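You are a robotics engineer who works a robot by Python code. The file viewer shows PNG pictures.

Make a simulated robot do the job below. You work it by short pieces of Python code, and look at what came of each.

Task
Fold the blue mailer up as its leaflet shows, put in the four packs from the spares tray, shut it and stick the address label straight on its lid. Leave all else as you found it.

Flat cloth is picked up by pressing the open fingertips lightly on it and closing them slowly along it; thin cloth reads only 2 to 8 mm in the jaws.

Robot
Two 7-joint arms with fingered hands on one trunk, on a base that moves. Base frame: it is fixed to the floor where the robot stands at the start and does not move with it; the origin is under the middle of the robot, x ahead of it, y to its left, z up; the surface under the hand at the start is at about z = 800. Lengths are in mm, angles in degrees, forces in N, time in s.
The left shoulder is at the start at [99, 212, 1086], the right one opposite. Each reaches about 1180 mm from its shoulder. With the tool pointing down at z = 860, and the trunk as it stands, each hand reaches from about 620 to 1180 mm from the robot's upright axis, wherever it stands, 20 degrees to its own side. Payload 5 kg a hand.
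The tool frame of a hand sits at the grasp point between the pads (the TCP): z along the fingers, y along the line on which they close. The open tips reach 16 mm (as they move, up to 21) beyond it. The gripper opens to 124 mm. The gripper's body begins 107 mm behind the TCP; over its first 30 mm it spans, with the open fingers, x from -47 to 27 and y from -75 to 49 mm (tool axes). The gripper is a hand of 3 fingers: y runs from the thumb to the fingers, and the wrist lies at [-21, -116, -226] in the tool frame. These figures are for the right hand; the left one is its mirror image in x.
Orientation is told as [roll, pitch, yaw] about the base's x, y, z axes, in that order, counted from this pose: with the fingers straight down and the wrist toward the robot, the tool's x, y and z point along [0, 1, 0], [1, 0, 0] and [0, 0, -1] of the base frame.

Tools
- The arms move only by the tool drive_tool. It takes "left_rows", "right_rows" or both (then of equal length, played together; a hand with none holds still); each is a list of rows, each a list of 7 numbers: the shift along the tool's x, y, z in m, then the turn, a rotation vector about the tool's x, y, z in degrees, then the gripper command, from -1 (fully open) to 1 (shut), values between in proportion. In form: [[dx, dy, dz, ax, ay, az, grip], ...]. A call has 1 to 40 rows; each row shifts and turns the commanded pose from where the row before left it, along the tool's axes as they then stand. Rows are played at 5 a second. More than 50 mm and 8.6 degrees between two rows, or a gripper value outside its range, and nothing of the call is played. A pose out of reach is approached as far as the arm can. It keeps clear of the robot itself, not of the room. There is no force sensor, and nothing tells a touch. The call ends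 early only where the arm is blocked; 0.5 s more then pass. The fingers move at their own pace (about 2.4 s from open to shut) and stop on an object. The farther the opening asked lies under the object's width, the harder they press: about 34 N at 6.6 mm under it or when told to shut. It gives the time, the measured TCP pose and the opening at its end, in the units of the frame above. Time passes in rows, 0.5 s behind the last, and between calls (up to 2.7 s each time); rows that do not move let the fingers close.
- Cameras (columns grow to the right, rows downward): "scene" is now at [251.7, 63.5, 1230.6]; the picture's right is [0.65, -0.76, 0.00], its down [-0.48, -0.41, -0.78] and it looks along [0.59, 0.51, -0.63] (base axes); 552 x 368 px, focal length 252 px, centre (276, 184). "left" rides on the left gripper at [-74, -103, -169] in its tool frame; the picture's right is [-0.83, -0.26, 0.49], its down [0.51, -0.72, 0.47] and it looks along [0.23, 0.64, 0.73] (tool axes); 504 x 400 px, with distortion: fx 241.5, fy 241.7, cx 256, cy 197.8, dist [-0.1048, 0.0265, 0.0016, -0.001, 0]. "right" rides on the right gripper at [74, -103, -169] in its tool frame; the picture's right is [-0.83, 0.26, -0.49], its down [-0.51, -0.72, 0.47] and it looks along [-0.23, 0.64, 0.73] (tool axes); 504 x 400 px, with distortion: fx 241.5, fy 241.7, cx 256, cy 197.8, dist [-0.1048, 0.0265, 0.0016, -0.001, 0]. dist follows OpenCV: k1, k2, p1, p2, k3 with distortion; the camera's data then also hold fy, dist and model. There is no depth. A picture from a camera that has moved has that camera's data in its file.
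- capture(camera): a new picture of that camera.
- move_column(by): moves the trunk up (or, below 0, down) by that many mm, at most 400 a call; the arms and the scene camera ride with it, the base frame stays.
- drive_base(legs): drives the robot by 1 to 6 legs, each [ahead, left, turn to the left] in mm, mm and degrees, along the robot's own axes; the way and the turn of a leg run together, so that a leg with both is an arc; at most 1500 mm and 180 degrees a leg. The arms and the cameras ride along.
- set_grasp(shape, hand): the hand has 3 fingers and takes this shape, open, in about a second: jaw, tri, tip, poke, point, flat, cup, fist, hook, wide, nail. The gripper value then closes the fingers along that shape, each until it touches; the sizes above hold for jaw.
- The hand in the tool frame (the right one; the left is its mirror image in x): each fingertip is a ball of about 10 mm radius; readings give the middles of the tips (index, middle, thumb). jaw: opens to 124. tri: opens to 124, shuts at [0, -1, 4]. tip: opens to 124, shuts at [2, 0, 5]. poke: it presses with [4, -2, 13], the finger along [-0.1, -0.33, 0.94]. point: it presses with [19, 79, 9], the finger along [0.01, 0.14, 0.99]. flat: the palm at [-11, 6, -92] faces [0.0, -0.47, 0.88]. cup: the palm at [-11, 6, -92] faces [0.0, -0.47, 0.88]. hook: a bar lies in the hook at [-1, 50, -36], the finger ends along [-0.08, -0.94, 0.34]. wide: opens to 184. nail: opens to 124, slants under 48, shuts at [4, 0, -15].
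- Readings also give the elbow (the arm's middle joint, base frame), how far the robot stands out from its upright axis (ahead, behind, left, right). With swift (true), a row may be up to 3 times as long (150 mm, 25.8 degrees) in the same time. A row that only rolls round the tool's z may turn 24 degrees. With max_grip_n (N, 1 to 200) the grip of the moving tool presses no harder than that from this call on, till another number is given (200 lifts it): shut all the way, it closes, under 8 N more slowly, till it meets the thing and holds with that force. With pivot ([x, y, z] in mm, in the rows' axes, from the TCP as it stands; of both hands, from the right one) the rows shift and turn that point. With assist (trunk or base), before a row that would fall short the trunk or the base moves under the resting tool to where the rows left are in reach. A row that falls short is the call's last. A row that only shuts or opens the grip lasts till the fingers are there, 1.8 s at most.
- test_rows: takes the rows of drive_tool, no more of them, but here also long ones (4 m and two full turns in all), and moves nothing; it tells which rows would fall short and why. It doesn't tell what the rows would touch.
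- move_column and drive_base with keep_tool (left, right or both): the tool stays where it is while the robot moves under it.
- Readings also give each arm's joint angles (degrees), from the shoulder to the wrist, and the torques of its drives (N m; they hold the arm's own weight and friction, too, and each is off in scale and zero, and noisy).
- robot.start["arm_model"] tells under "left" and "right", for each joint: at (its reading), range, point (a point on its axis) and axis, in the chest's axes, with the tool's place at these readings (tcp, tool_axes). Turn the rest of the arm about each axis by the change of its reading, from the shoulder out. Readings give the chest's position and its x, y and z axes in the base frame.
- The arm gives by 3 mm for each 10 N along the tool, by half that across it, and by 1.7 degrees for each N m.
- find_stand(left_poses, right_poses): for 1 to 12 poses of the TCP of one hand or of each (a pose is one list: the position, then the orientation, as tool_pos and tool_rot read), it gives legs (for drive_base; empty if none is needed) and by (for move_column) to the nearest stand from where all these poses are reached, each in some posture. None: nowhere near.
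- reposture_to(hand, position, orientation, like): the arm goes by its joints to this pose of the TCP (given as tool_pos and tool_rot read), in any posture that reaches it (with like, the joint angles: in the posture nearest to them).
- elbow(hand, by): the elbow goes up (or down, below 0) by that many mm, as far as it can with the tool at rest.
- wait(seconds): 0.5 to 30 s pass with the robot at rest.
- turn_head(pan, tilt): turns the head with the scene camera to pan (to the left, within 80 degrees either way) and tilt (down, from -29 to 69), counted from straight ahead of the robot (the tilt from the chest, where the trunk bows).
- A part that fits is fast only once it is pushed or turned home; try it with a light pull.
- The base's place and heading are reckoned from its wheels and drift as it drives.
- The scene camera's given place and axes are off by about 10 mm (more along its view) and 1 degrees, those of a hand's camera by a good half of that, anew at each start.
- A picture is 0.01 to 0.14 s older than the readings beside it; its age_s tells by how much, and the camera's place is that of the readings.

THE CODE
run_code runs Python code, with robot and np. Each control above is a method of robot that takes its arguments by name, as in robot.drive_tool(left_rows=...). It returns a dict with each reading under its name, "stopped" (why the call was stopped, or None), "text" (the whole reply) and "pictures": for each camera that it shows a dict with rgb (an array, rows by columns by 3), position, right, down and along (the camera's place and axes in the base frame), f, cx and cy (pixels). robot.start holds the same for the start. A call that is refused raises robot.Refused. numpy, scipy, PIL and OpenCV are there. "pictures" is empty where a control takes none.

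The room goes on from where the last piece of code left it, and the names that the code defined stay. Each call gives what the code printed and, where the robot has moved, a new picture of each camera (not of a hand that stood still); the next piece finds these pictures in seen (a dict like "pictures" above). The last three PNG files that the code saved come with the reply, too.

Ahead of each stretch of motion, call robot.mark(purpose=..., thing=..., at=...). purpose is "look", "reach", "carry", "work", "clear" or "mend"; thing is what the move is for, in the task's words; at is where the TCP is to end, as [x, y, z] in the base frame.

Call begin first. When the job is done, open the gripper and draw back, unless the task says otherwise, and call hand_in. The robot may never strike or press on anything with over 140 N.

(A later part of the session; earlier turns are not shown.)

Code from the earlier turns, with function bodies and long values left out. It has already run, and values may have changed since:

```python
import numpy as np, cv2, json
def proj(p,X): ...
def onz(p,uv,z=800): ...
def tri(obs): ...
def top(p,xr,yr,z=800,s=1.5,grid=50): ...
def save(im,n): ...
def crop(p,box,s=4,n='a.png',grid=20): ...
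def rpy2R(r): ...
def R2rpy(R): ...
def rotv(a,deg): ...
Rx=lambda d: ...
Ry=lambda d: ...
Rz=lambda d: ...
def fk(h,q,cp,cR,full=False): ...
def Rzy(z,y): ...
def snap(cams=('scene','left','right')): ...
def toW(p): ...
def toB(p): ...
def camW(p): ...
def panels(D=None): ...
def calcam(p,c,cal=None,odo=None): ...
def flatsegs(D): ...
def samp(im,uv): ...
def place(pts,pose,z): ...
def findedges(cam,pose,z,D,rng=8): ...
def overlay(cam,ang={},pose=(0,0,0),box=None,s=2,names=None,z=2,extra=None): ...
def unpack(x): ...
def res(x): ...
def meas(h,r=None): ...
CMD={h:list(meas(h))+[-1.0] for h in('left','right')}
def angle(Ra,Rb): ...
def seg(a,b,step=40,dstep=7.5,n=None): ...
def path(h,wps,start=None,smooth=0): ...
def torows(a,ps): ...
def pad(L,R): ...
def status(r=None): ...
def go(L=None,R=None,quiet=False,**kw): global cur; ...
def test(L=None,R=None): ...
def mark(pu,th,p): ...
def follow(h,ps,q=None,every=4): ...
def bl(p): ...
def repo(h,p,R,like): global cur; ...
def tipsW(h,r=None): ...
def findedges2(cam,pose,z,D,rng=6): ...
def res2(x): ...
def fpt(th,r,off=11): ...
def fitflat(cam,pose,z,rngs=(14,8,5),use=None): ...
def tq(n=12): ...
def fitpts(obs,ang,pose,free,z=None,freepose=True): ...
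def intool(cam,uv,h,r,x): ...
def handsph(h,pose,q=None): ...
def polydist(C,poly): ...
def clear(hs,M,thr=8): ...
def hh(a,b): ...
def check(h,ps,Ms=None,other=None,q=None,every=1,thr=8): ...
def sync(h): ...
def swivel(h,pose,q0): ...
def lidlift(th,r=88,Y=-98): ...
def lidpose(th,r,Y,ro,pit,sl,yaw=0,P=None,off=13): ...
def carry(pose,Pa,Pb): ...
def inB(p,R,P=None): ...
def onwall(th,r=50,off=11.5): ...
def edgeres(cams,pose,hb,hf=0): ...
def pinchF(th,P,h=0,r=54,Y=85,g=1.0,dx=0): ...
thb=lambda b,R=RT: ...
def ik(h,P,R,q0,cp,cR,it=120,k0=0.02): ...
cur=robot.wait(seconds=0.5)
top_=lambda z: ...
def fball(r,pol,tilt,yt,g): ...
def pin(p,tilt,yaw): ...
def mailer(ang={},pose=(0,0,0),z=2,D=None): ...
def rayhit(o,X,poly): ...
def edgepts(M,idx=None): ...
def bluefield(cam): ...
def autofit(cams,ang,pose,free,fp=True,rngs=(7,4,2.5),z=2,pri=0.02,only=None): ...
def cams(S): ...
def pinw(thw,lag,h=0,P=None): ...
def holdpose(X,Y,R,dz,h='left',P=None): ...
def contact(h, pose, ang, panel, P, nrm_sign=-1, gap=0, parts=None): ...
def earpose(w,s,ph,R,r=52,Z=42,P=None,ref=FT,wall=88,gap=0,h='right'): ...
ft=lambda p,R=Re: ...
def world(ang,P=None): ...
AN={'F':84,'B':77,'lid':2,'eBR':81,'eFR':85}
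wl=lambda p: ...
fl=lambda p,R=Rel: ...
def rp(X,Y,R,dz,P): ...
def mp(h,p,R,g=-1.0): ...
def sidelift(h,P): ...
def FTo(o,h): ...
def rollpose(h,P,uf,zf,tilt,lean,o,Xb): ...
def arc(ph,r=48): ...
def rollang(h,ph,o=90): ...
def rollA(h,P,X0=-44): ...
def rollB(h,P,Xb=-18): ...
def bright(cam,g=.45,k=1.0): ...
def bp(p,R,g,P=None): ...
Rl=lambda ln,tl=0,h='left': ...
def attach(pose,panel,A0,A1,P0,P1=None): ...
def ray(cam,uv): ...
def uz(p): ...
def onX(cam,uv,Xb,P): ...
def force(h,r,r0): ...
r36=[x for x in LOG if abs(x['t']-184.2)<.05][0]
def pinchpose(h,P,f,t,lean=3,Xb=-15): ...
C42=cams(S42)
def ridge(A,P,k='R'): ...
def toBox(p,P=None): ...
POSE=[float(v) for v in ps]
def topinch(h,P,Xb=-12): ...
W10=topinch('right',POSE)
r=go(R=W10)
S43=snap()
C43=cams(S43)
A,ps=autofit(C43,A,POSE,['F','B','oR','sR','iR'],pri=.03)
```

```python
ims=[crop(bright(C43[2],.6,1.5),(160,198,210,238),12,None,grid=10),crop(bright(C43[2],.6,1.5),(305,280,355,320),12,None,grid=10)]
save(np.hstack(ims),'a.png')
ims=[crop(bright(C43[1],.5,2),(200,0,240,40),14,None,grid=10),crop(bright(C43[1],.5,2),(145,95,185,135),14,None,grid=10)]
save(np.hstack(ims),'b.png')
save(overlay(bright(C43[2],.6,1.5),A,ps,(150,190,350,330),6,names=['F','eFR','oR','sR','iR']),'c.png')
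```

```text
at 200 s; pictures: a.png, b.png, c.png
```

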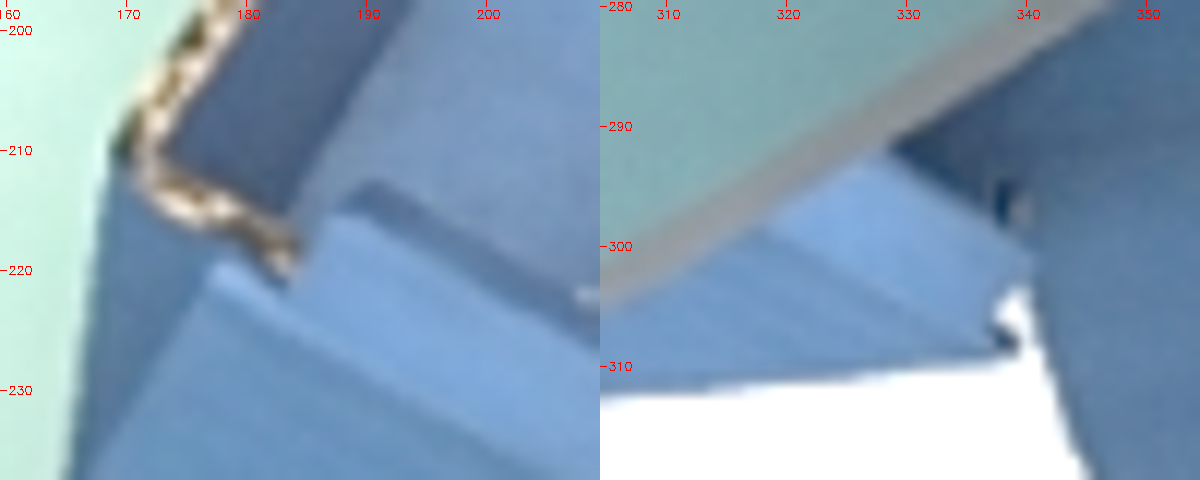

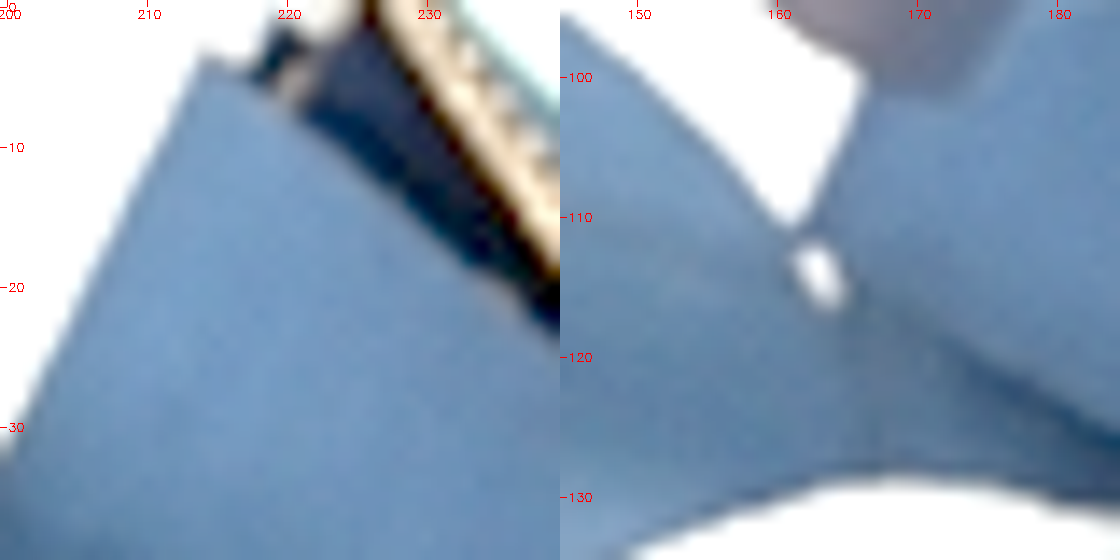

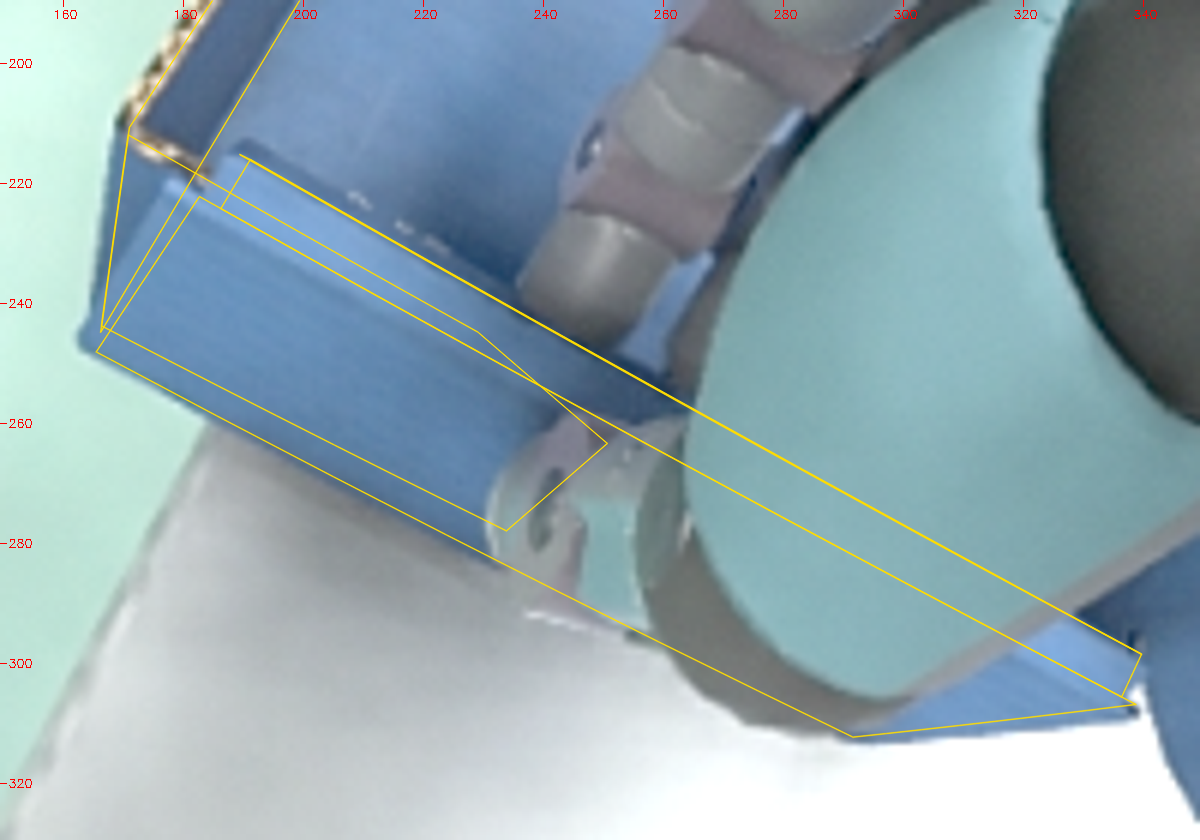

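```python
POSE=[float(v) for v in ps]; AN.update(F=81.3,B=91.8,eFL=89,eBL=88,oL=52,iL=5,oR=89.4,sR=60,iR=90)
pm,Rm=meas('left'); print(toBox(pm))
g24_=1-24/62
pF=bp([-40,120,56],Rl(24,-10),g24_)
W11=[[pm+[0,0,-1],CMD['left'][1],1-12/62],[pm+[0,0,2],CMD['left'][1],g24_]]
W11+=path('left',[(*pF,20)],start=W11[-1])
oth=handsph('right',[*meas('right'),1-15/62],cur['right_joint angles'])
check('left',W11,world(AN),oth)
W11+=[[pF[0],pF[1],1.0]]
mark('mend','blue mailer front wall',pF[0])
r=go(L=W11)
S44=snap(); C44=cams(S44)
print(toBox(tipsW('left')),r['left_fingertips'])
A=dict(AN); A['B']=85
A,ps=autofit(C44,A,POSE,['F','B','oL','oR','sR','iR'],pri=.03)
save(overlay(C44[0],A,ps,(170,70,390,240),5),'a.png')
save(overlay(bright(C44[1],.6,1.5),A,ps,(100,0,450,400),3),'b.png')
```

```text
[ 30.84 109.99  46.8 ]
0 [ 82.  46. -58. 112.  62. -67. -37.]  32 eBL/thb:-7 | hands idx/mid:93
1 [ 82.  46. -57. 112.  62. -67. -37.]  32 eBL/thb:-1 | hands mid/mid:93
2 [ 81.  47. -57. 114.  63. -68. -38.]  30 eBL/thb:1 oL/thb:8 | hands mid/mid:94
3 [ 80.  49. -56. 116.  64. -68. -39.]  28 eFL/thb:6 eBL/thb:5 oL/thb:7 | hands mid/mid:96
4 [ 79.  50. -55. 119.  65. -68. -39.]  25 eFL/thb:7 oL/thb:6 | hands mid/mid:101
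5 [ 78.  51. -54. 121.  66. -69. -40.]  23 oL/thb:5 | hands mid/idx:108
t 204.5 stopped None
left W [-112.3  138.    55.3] err [ 0.1 -0.7 -0.7] rot err [ 0.3 -0.3  0. ] open 0.2 q [ 69.  46. -43. 121.  63. -76. -44.] elb [-444.  544.  148.]
right W [-84.7 -95.8  69.3] err [ 1.1  4.9 12.2] rot err [ 1.1 -0.1  0.1] open 14.4 q [113.  47. -93. 102. 106. -57. -43.] elb [-340. -536.  358.]
[[-45.75 113.94  46.83]
 [-25.48 112.75  55.8 ]
 [-38.76 129.4   54.08]] [[-8.4, 6.8, 4.3], [13.8, 6.4, 4.4], [-0.2, -9.7, 3.2]]
n [221, 133, 128] med 0.43 [-71.25  18.51  -0.1 ] {'F': 84.1, 'B': 86.3, 'oL': 51.7, 'oR': 88.2, 'sR': 58.6, 'iR': 92.0}
at 204 s; pictures: scene, left, a.png, b.png
```

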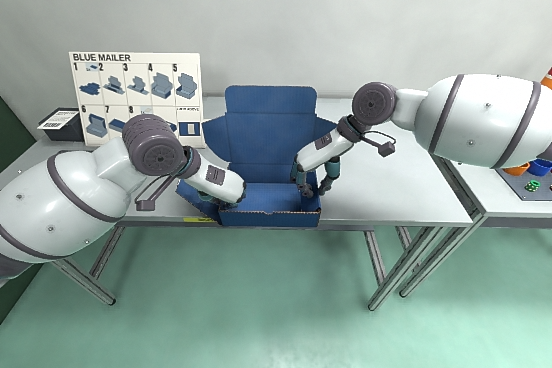

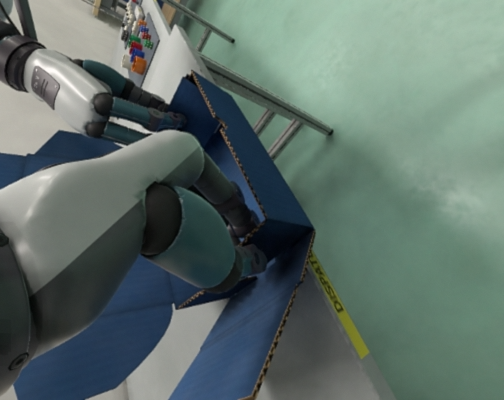

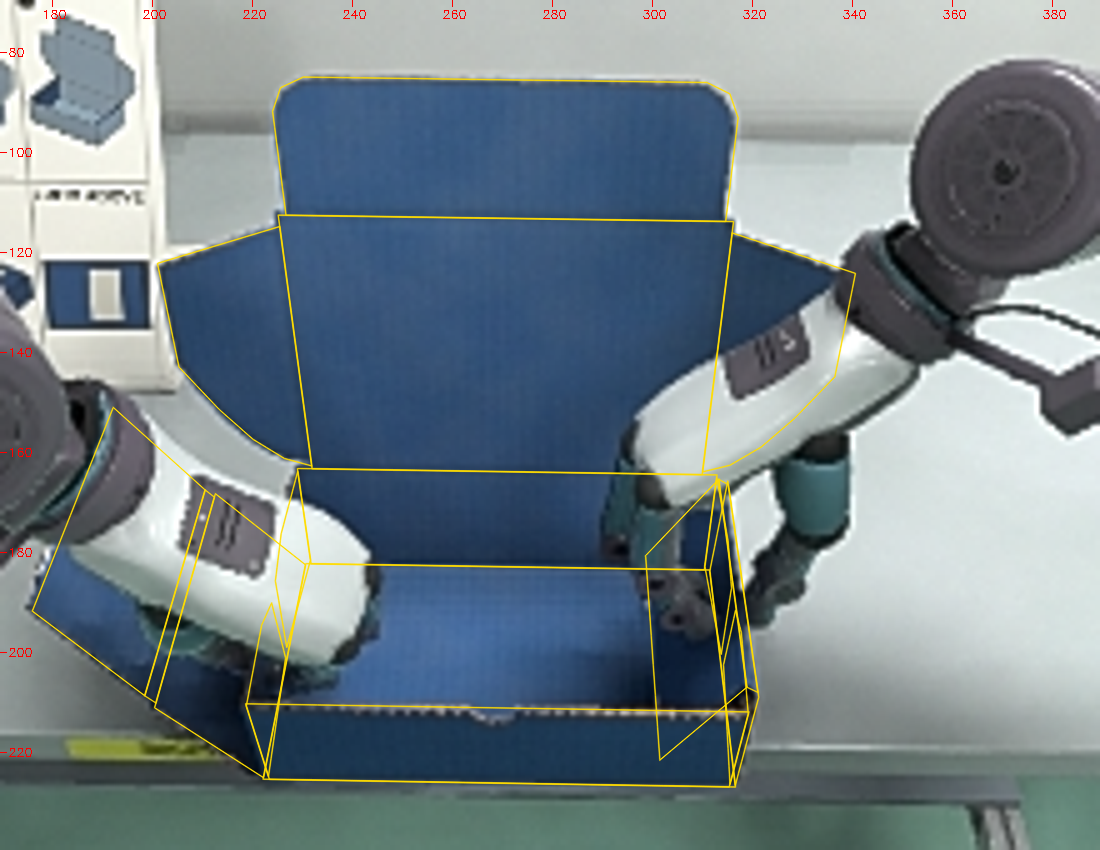

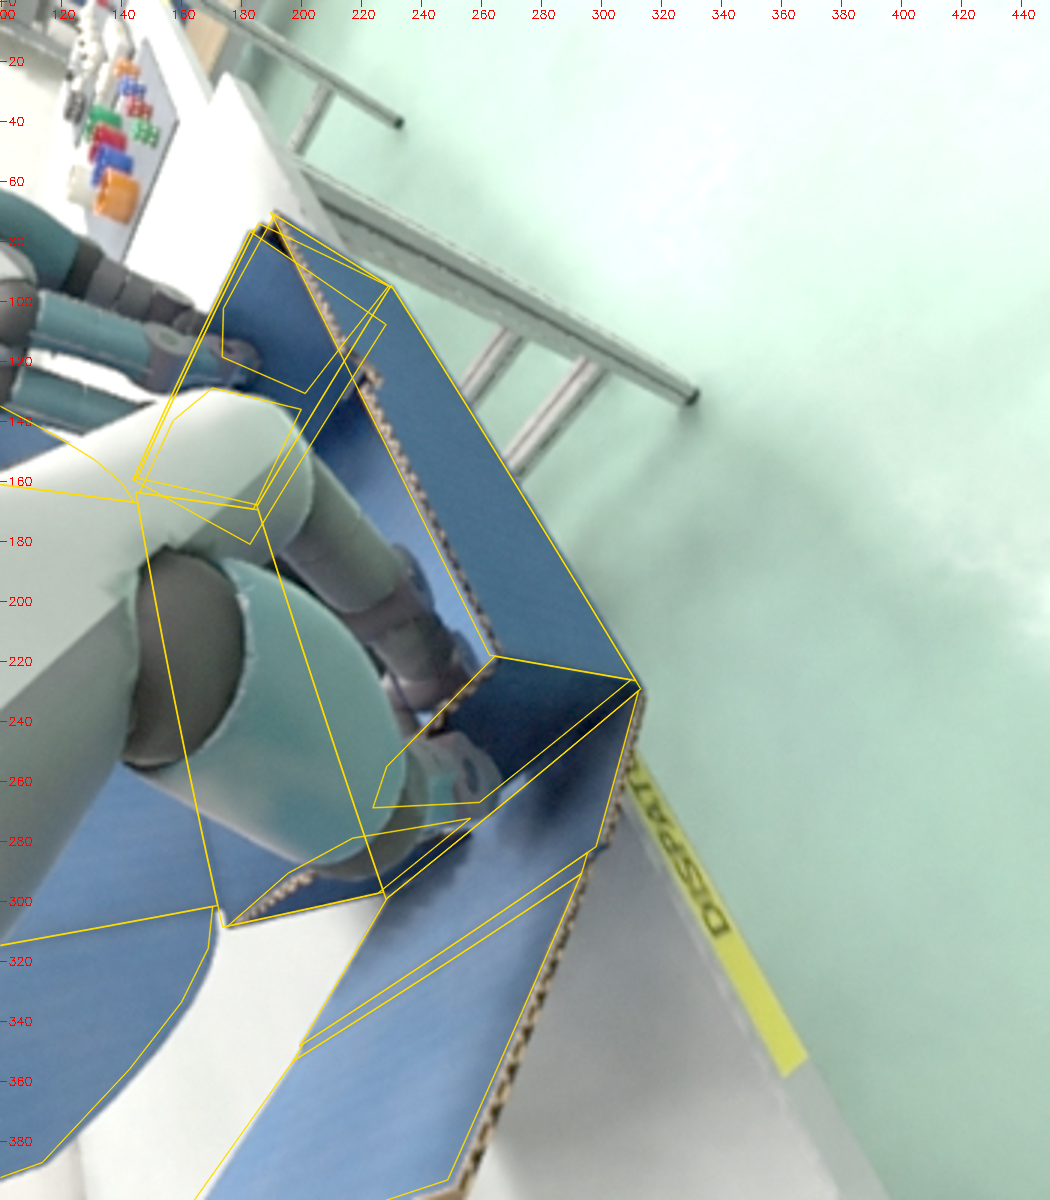

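```python
POSE=[float(v) for v in ps]
A1=dict(AN); A1.update(F=82,B=86.3,eFL=89); a=list(CMD['left']); W12=[]
for u in (.25,.5,.75,1):
    A2=dict(A1); A2.update(F=82+u*8.5); b=attach(a,'eFL',A1,A2,POSE); b[0]=b[0]+[0,0,-3*u]; W12.append(b)
W12.append([b[0]+[0,0,-3],b[1],1.0])
mark('work','blue mailer front wall',W12[-1][0])
r=go(L=W12)
S45=snap(); C45=cams(S45)
print(toBox(tipsW('right')),r['right_fingertips'])
A2.update(sR=70)
A,ps=autofit(C45,A2,POSE,['F','B','oL','oR','sR','iR'],pri=.03)
save(overlay(C45[0],A,ps,(190,120,360,240),6),'a.png')
crop(bright(C45[1],.6,1.5),(130,40,350,260),4,'b.png')
crop(bright(C45[2],.6,1.5),(130,150,380,370),4,'c.png')
```

```text
t 206.0 stopped None
left W [-107.8  136.3   52.8] err [-3.  -2.3  9. ] rot err [ 0.3 -1.2 -0.2] open 0.2 q [ 72.  44. -43. 116.  69. -81. -44.] elb [-424.  526.  151.]
right W [-84.9 -97.   69.5] err [ 0.9  3.7 12.4] rot err [ 1.2 -0.2 -0.2] open 14.0 q [113.  47. -93. 102. 106. -57. -43.] elb [-340. -536.  358.]
[[ -21.3  -102.35   65.58]
 [   1.49  -99.71   65.8 ]
 [ -13.74 -132.15   67.59]] [[7.8, 13.5, 3.0], [-15.0, 16.0, 2.7], [0.4, -16.4, 3.0]]
n [217, 122, 140] med 0.28 [-68.91  17.37  -1.22] {'F': 83.5, 'B': 86.5, 'oL': 51.4, 'oR': 89.1, 'sR': 60.9, 'iR': 93.2}
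at 206 s; pictures: scene, left, a.png, b.png, c.png
```

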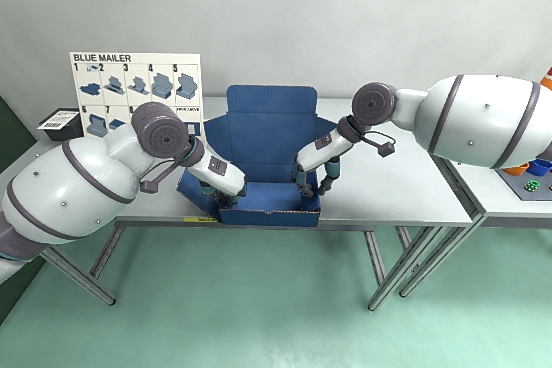

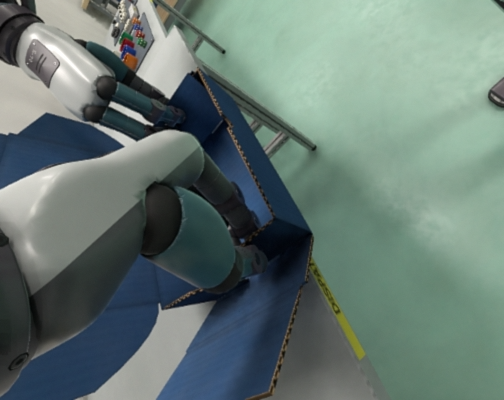

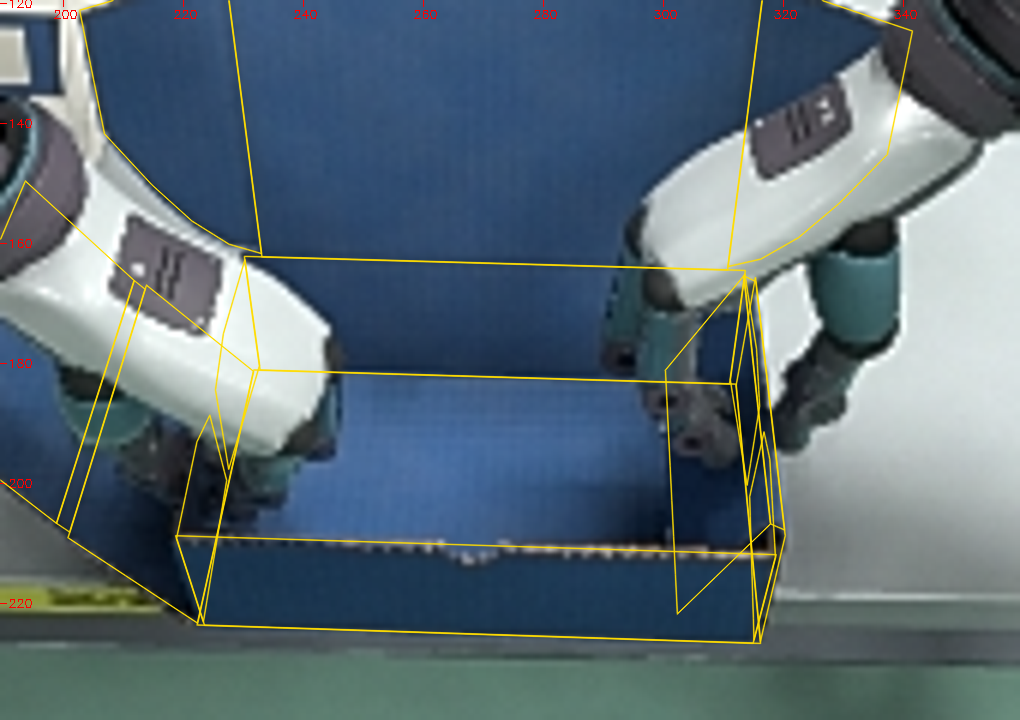

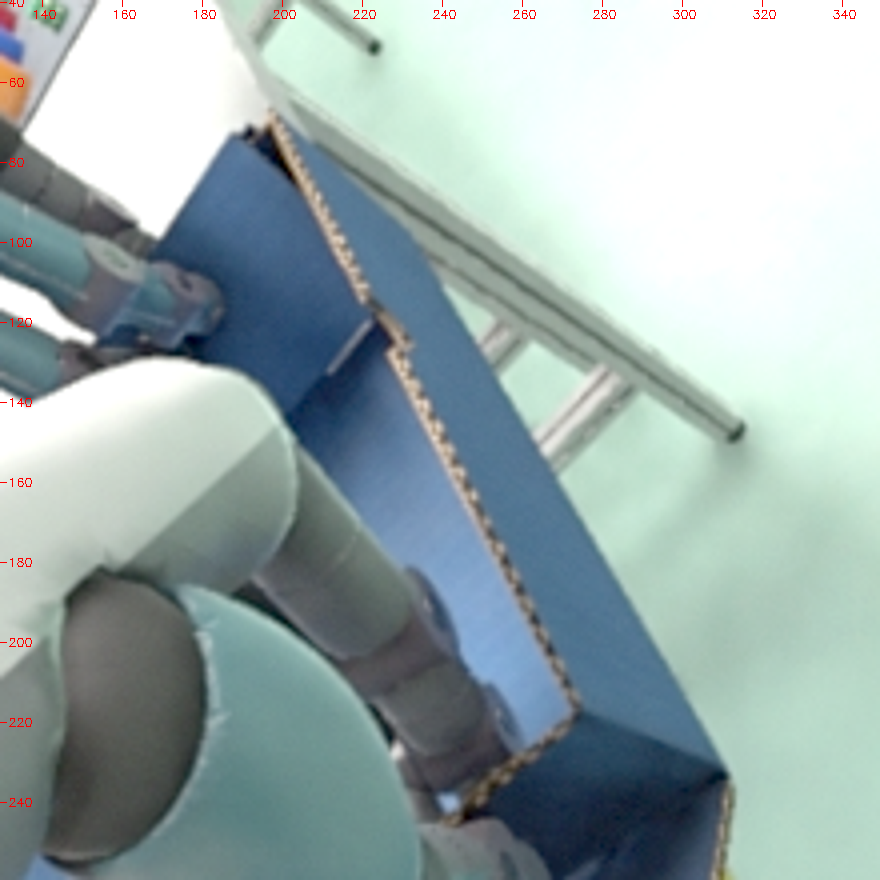

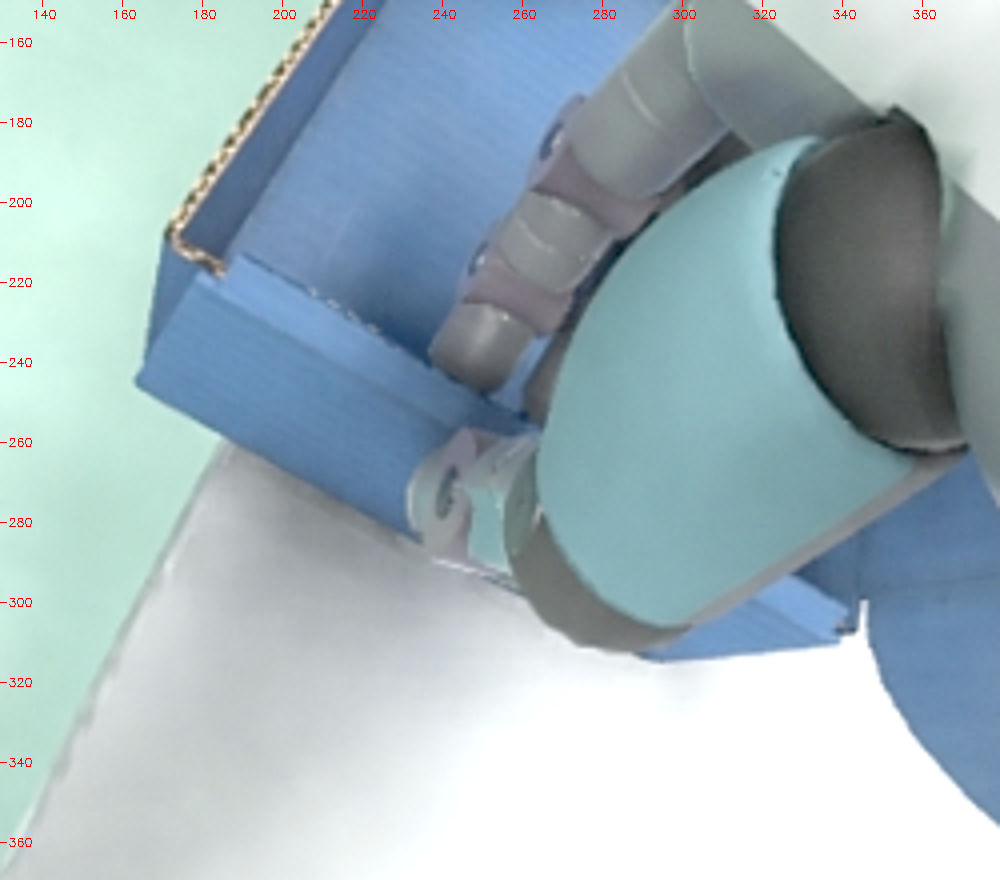

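```python
POSE=[float(v) for v in ps]
pm,Rm=meas('right'); print(toBox(pm))
R_=CMD['right'][1]
W13=[[pm+[0,0,-3],R_,1.0],[pm+[0,0,1],Rx(5)@R_,1-21/62],[pm+[0,0,3],Rx(10)@R_,1-21/62]]
mark('work','blue mailer right inner wall',pm)
r=go(R=W13)
S46=snap(); C46=cams(S46)
print(toBox(tipsW('right')),r['right_fingertips'])
A2=dict(A); A2.update(F=89,sR=55,iR=85)
A,ps=autofit(C46,A2,POSE,['F','B','oL','oR','sR','iR'],pri=.03)
save(overlay(C46[0],A,ps,(190,120,360,240),6),'a.png')
crop(bright(C46[2],.6,1.5),(130,150,380,370),4,'c.png')
```

```text
[ -13.54 -114.73   69.5 ]
t 207.2 stopped None
left W [-103.9  138.3   46.5] err [ 0.9 -0.4  2.7] rot err [ 0.3 -0.3 -0.1] open 0.2 q [ 72.  44. -44. 115.  69. -81. -45.] elb [-424.  526.  151.]
right W [-85.3 -96.6  73. ] err [-0.4  0.4  0.5] rot err [ 0.  -0.1 -0.1] open 23.7 q [109.  50. -89. 102. 113. -53. -51.] elb [-360. -554.  340.]
[[ -23.18  -97.87   71.62]
 [   1.87  -95.78   70.82]
 [ -13.34 -134.6    67.71]] [[8.8, 16.5, 2.8], [-16.3, 17.8, 3.8], [0.0, -20.7, 3.5]]
n [222, 126, 118] med 0.42 [-69.93  19.3   -0.6 ] {'F': 93.1, 'B': 85.0, 'oL': 51.3, 'oR': 88.7, 'sR': 41.5, 'iR': 98.6}
at 207 s; pictures: scene, right, left, a.png, c.png
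```

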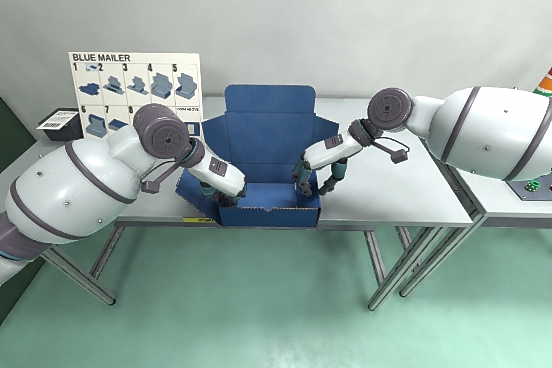

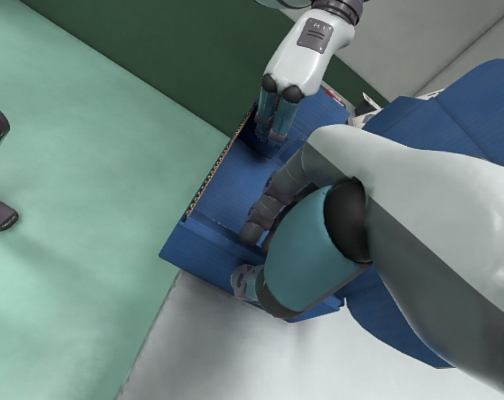

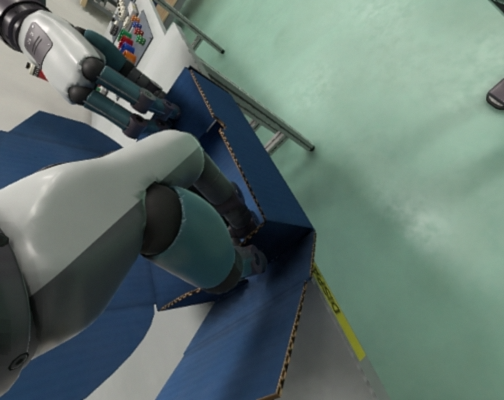

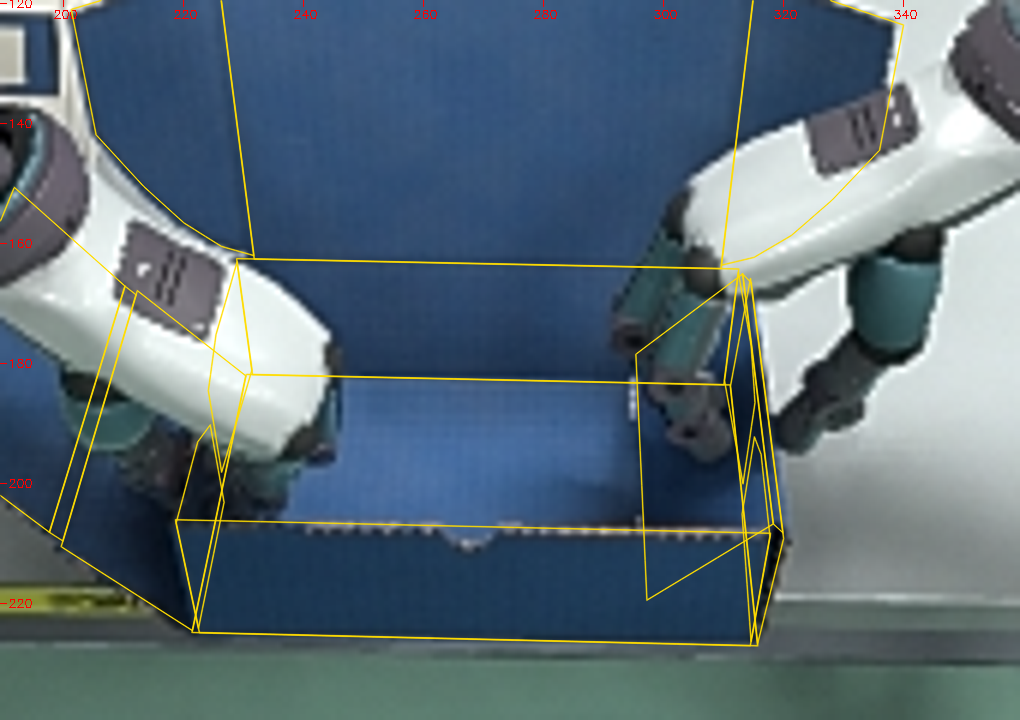

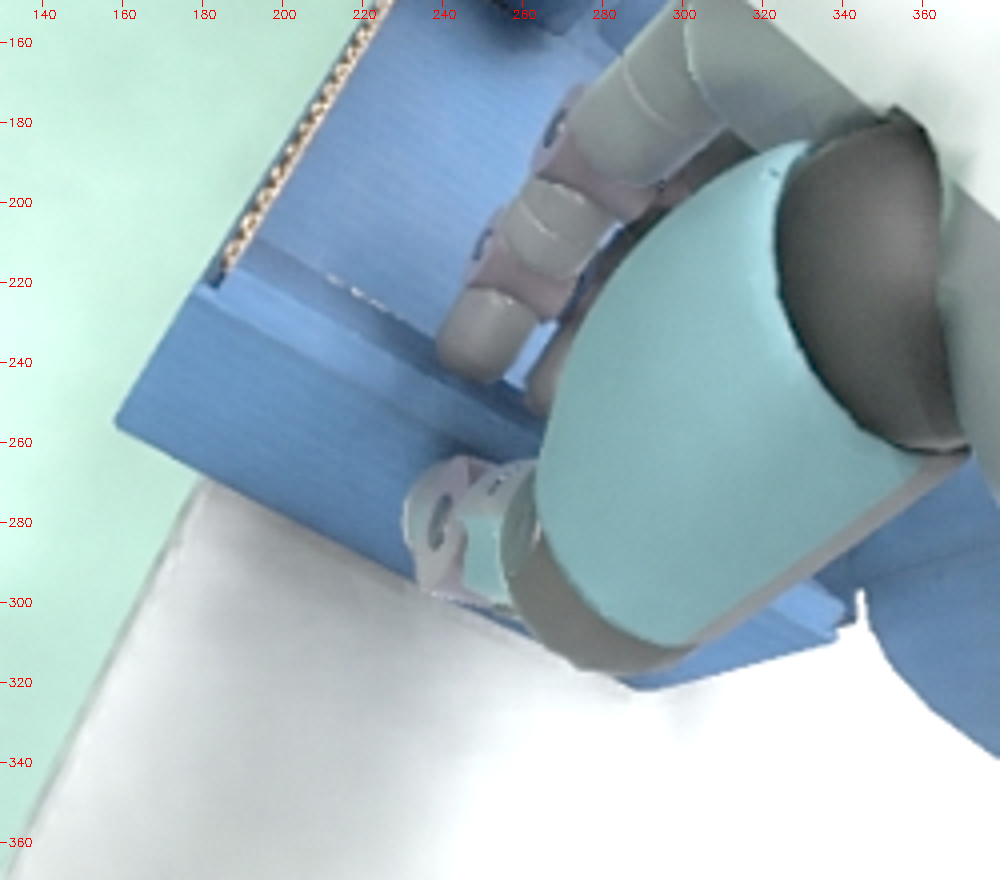

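```python
POSE=[float(v) for v in ps]
def midpose(h,P,u,z,tl,g,Xb=-12,ln=0):
    b=rollpose(h,P,u,z,tl,ln,0,Xb); return [b[0]-b[1]@np.array([0,-10,0]),b[1],g]   # (u,z): middle between thumb tip and fingertips
print(toBox(CMD['right'][0]+CMD['right'][1]@np.array([-3.5,0,4.8])))
W14=[midpose('right',POSE,u,z,tl,g) for u,z,tl,g in [(6,64,1,1-13/62),(5,59,-4,1.0),(4.5,55,-9,1.0),(4,51,-14,1.0),(4,48,-19,1.0)]]
oth=handsph('left',[*meas('left'),1.0],cur['left_joint angles'])
check('right',W14,{k:v for k,v in world(A).items() if k in('lid','dR','T','B','F')},oth)
mark('work','blue mailer right inner wall',W14[-1][0])
r=go(R=W14)
S47=snap(); C47=cams(S47)
print(toBox(tipsW('right')),r['right_fingertips'],force('right',r,r36).round(0))
A2=dict(A); A2.update(sR=80,iR=92)
A,ps=autofit(C47,A2,POSE,['F','B','oL','oR','sR','iR'],pri=.03)
save(overlay(C47[0],A,ps,(190,120,360,240),6),'a.png')
crop(bright(C47[1],.6,1.5),(130,40,350,260),4,'b.png')
crop(bright(C47[2],.6,1.5),(130,150,380,370),4,'c.png')
```

```text
[ -10.23 -116.02   67.72]
0 [ 88.  45. -60. 103.  94. -71. -42.]  41  | hands mid/mid:115
1 [ 88.  43. -59. 103.  89. -76. -39.]  39  | hands idx/mid:114
2 [ 88.  41. -60. 103.  85. -80. -36.]  35  | hands idx/mid:105
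3 [ 89.  39. -61. 102.  82. -83. -34.]  32  | hands idx/mid:98
4 [ 90.  37. -62. 102.  78. -87. -32.]  28  | hands idx/mid:90
t 208.8 stopped None
left W [-103.5  137.8   46.8] err [ 1.3 -0.8  3. ] rot err [ 0.3 -0.4  0. ] open 0.2 q [ 72.  44. -43. 115.  69. -81. -44.] elb [-423.  526.  153.]
right W [-86.5 -98.8  55.3] err [ 0.2 -0.8  2.8] rot err [ 0.2 -0.4 -0.2] open 14.9 q [ 119.   41. -100.  102.   96.  -64.  -31.] elb [-307. -501.  387.]
[[ -23.   -107.67   47.62]
 [   0.92 -105.03   47.07]
 [ -14.53 -133.79   56.67]] [[7.8, 12.5, 3.8], [-16.1, 15.3, 3.6], [-0.8, -15.1, 3.7]] [-7. -6.  6.]
n [209, 137, 99] med 0.37 [-71.51  20.39  -0.66] {'F': 93.2, 'B': 85.6, 'oL': 51.6, 'oR': 88.4, 'sR': 81.6, 'iR': 94.2}
at 209 s; pictures: scene, right, a.png, b.png, c.png
```

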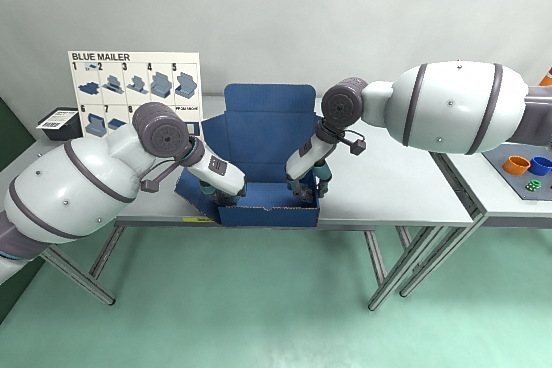

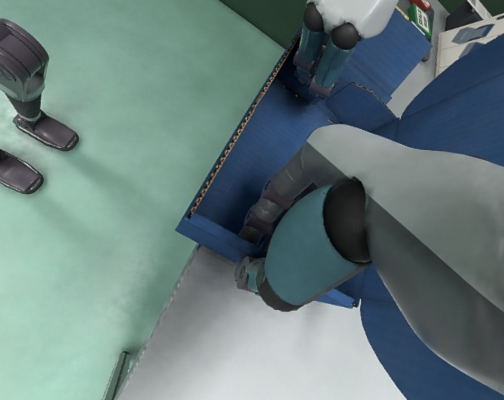

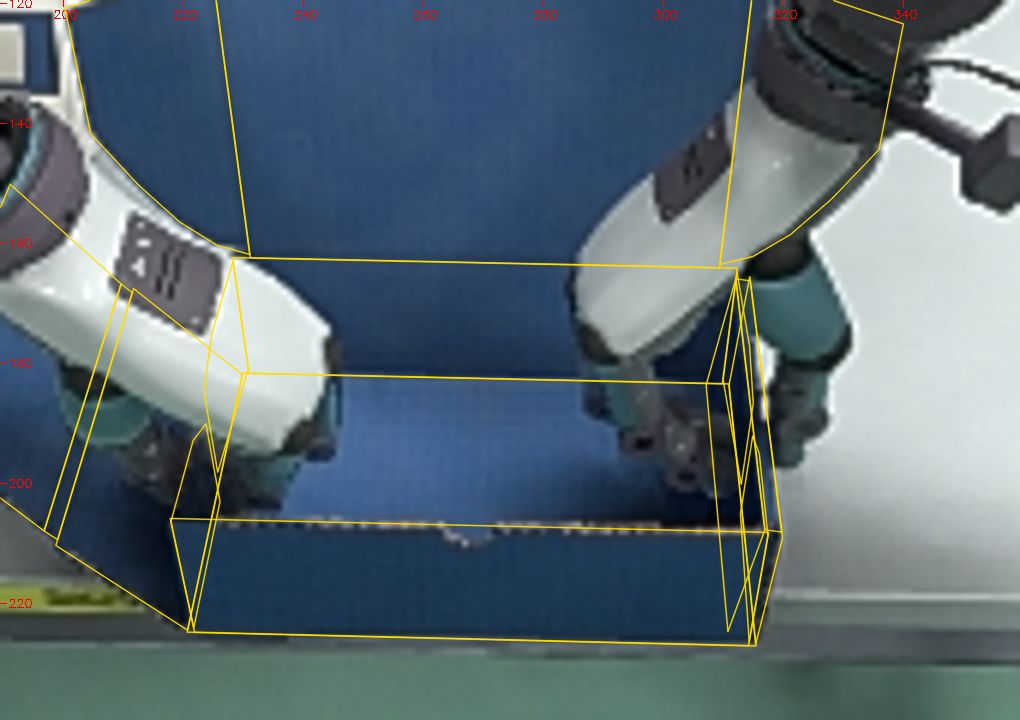

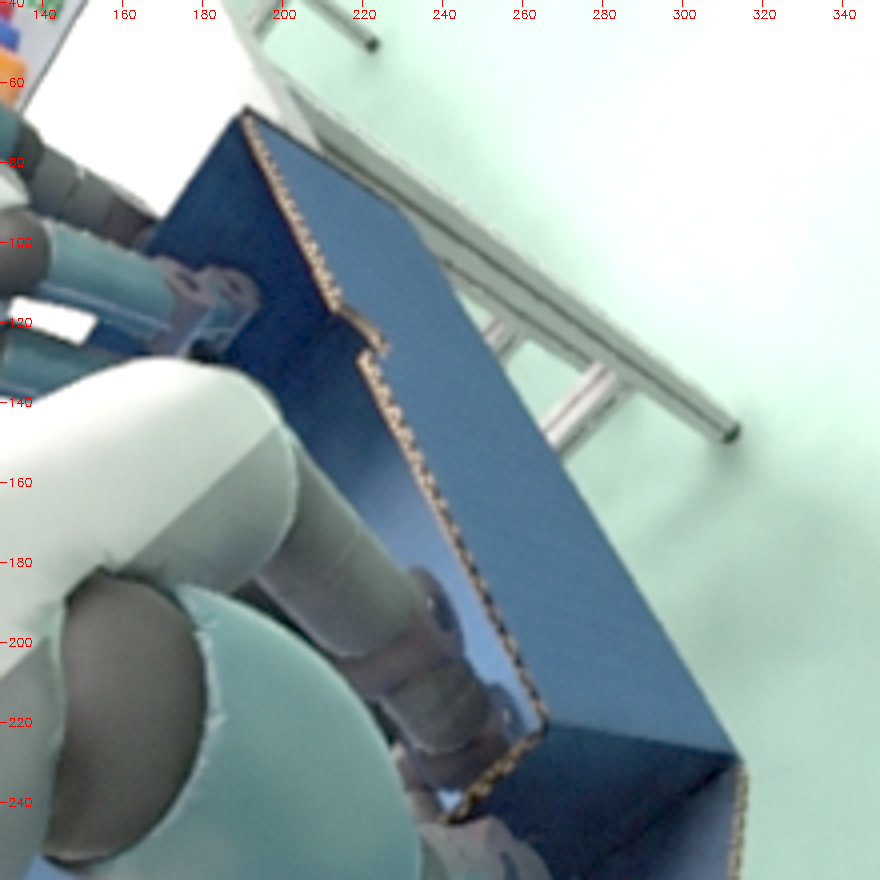

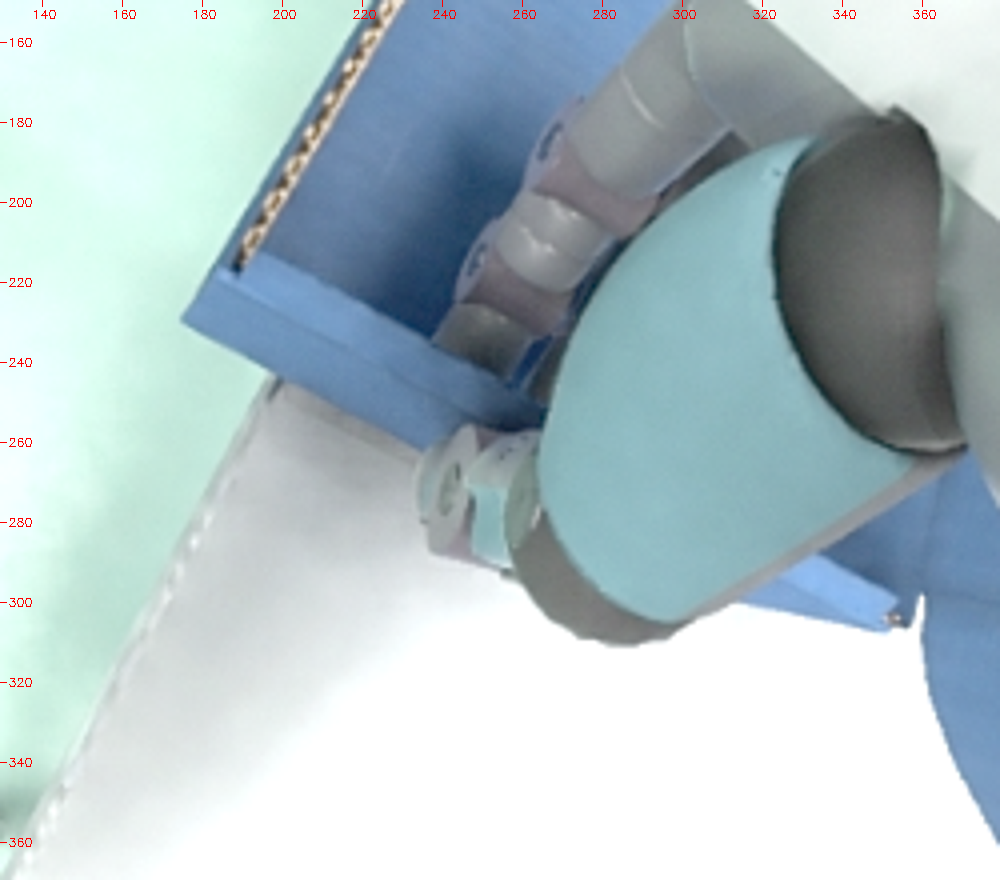

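```python
crop(bright(C47[1],.45,3),(170,90,240,170),11,'a.png',grid=10)
A3=dict(A); A3.update(oR=90,sR=90,iR=90)
save(overlay(bright(C47[1],.45,3),A3,ps,(170,90,240,170),11,names=['iR','base']),'b.png')
crop(bright(C47[0],.5,2),(285,155,330,230),12,'c.png',grid=10)
```

```text
at 209 s; pictures: a.png, b.png, c.png
```

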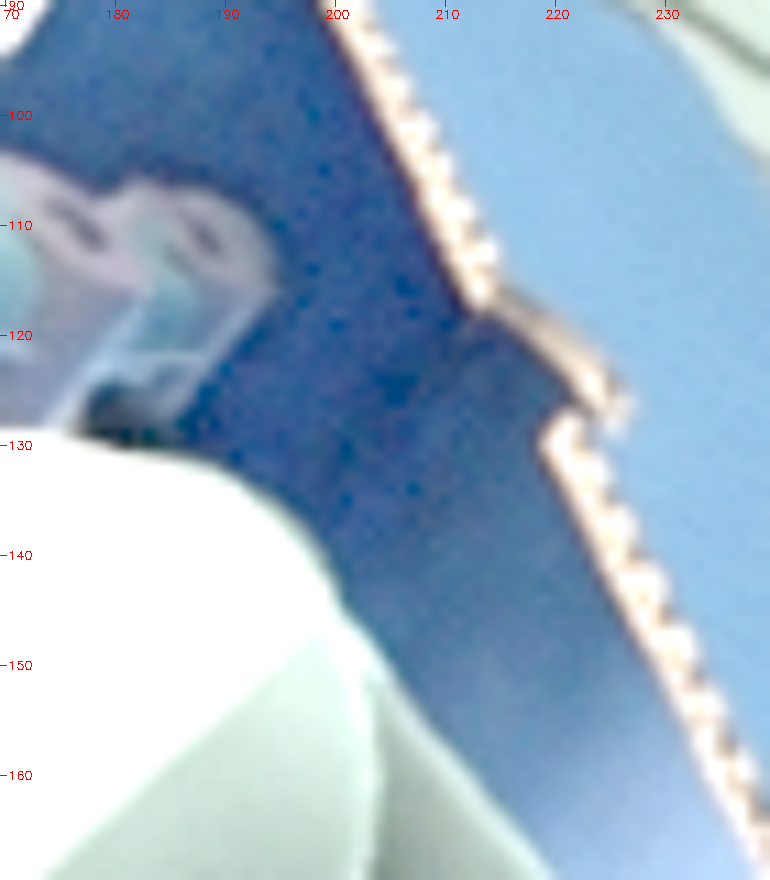

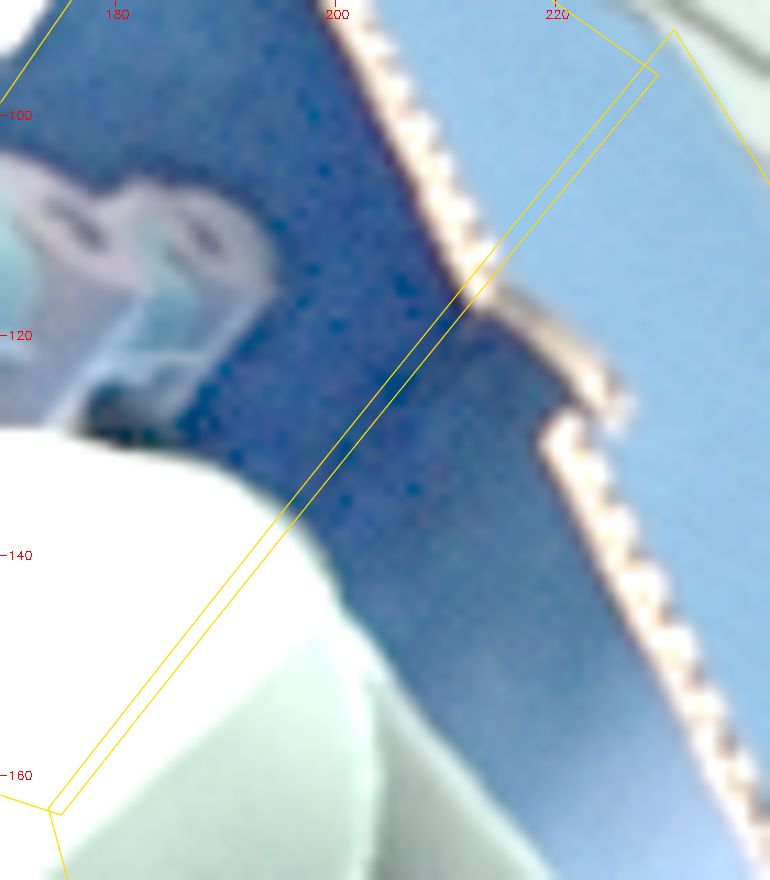

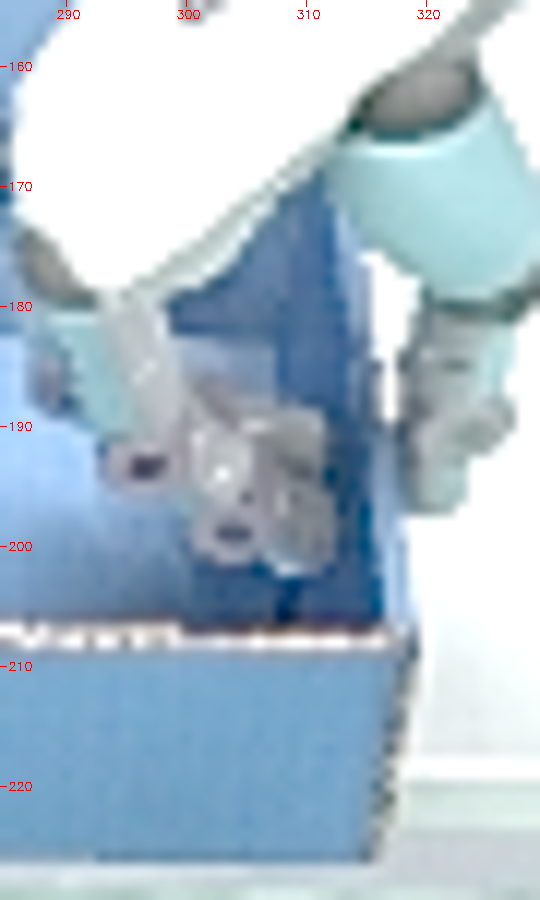

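```python
POSE=[float(v) for v in ps]
a=[meas('left')[0],CMD['left'][1],1.0]; A1=dict(A); A1.update(F=92.5); A2=dict(A); A2.update(F=89.5)
bL=attach(a,'eFL',A1,A2,POSE)
WL=[list(CMD['left']),a,bL]
WR_=[midpose('right',POSE,3,53,-14,1-26/62),midpose('right',POSE,3,55,-8,1-26/62),midpose('right',POSE,3,55,-3,1-26/62)]
mark('work','blue mailer right inner wall',WR_[-1][0])
r=go(L=WL,R=WR_)
S48=snap(); C48=cams(S48)
print(toBox(tipsW('right')))
A2.update(oR=90,sR=90,iR=90)
A,ps=autofit(C48,A2,POSE,['F','B','oL','iL','oR'],pri=.03)
save(overlay(C48[0],A,ps,(190,120,360,240),6),'a.png')
crop(bright(C48[1],.5,2),(130,40,350,260),4,'b.png')
crop(bright(C48[2],.6,1.5),(130,150,380,370),4,'c.png')
```

```text
t 210.0 stopped None
left W [-104.6  136.8   50.5] err [ 1.3 -1.   1.4] rot err [ 0.4 -0.2  0.1] open 0.2 q [ 71.  44. -43. 117.  67. -79. -44.] elb [-428.  527.  151.]
right W [-87.8 -99.2  60.7] err [0.5 0.1 0.9] rot err [-0.1 -0.2  0.1] open 28.1 q [112.  48. -94. 103. 105. -55. -43.] elb [-344. -542.  356.]
[[ -22.17 -100.06   56.9 ]
 [   1.23  -98.55   56.5 ]
 [ -15.33 -139.77   59.48]]
n [217, 125, 137] med 0.35 [-70.38  18.86  -1.14] {'F': 89.7, 'B': 85.5, 'oL': 51.8, 'iL': 4.8, 'oR': 88.5}
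at 210 s; pictures: scene, right, a.png, b.png, c.png
```

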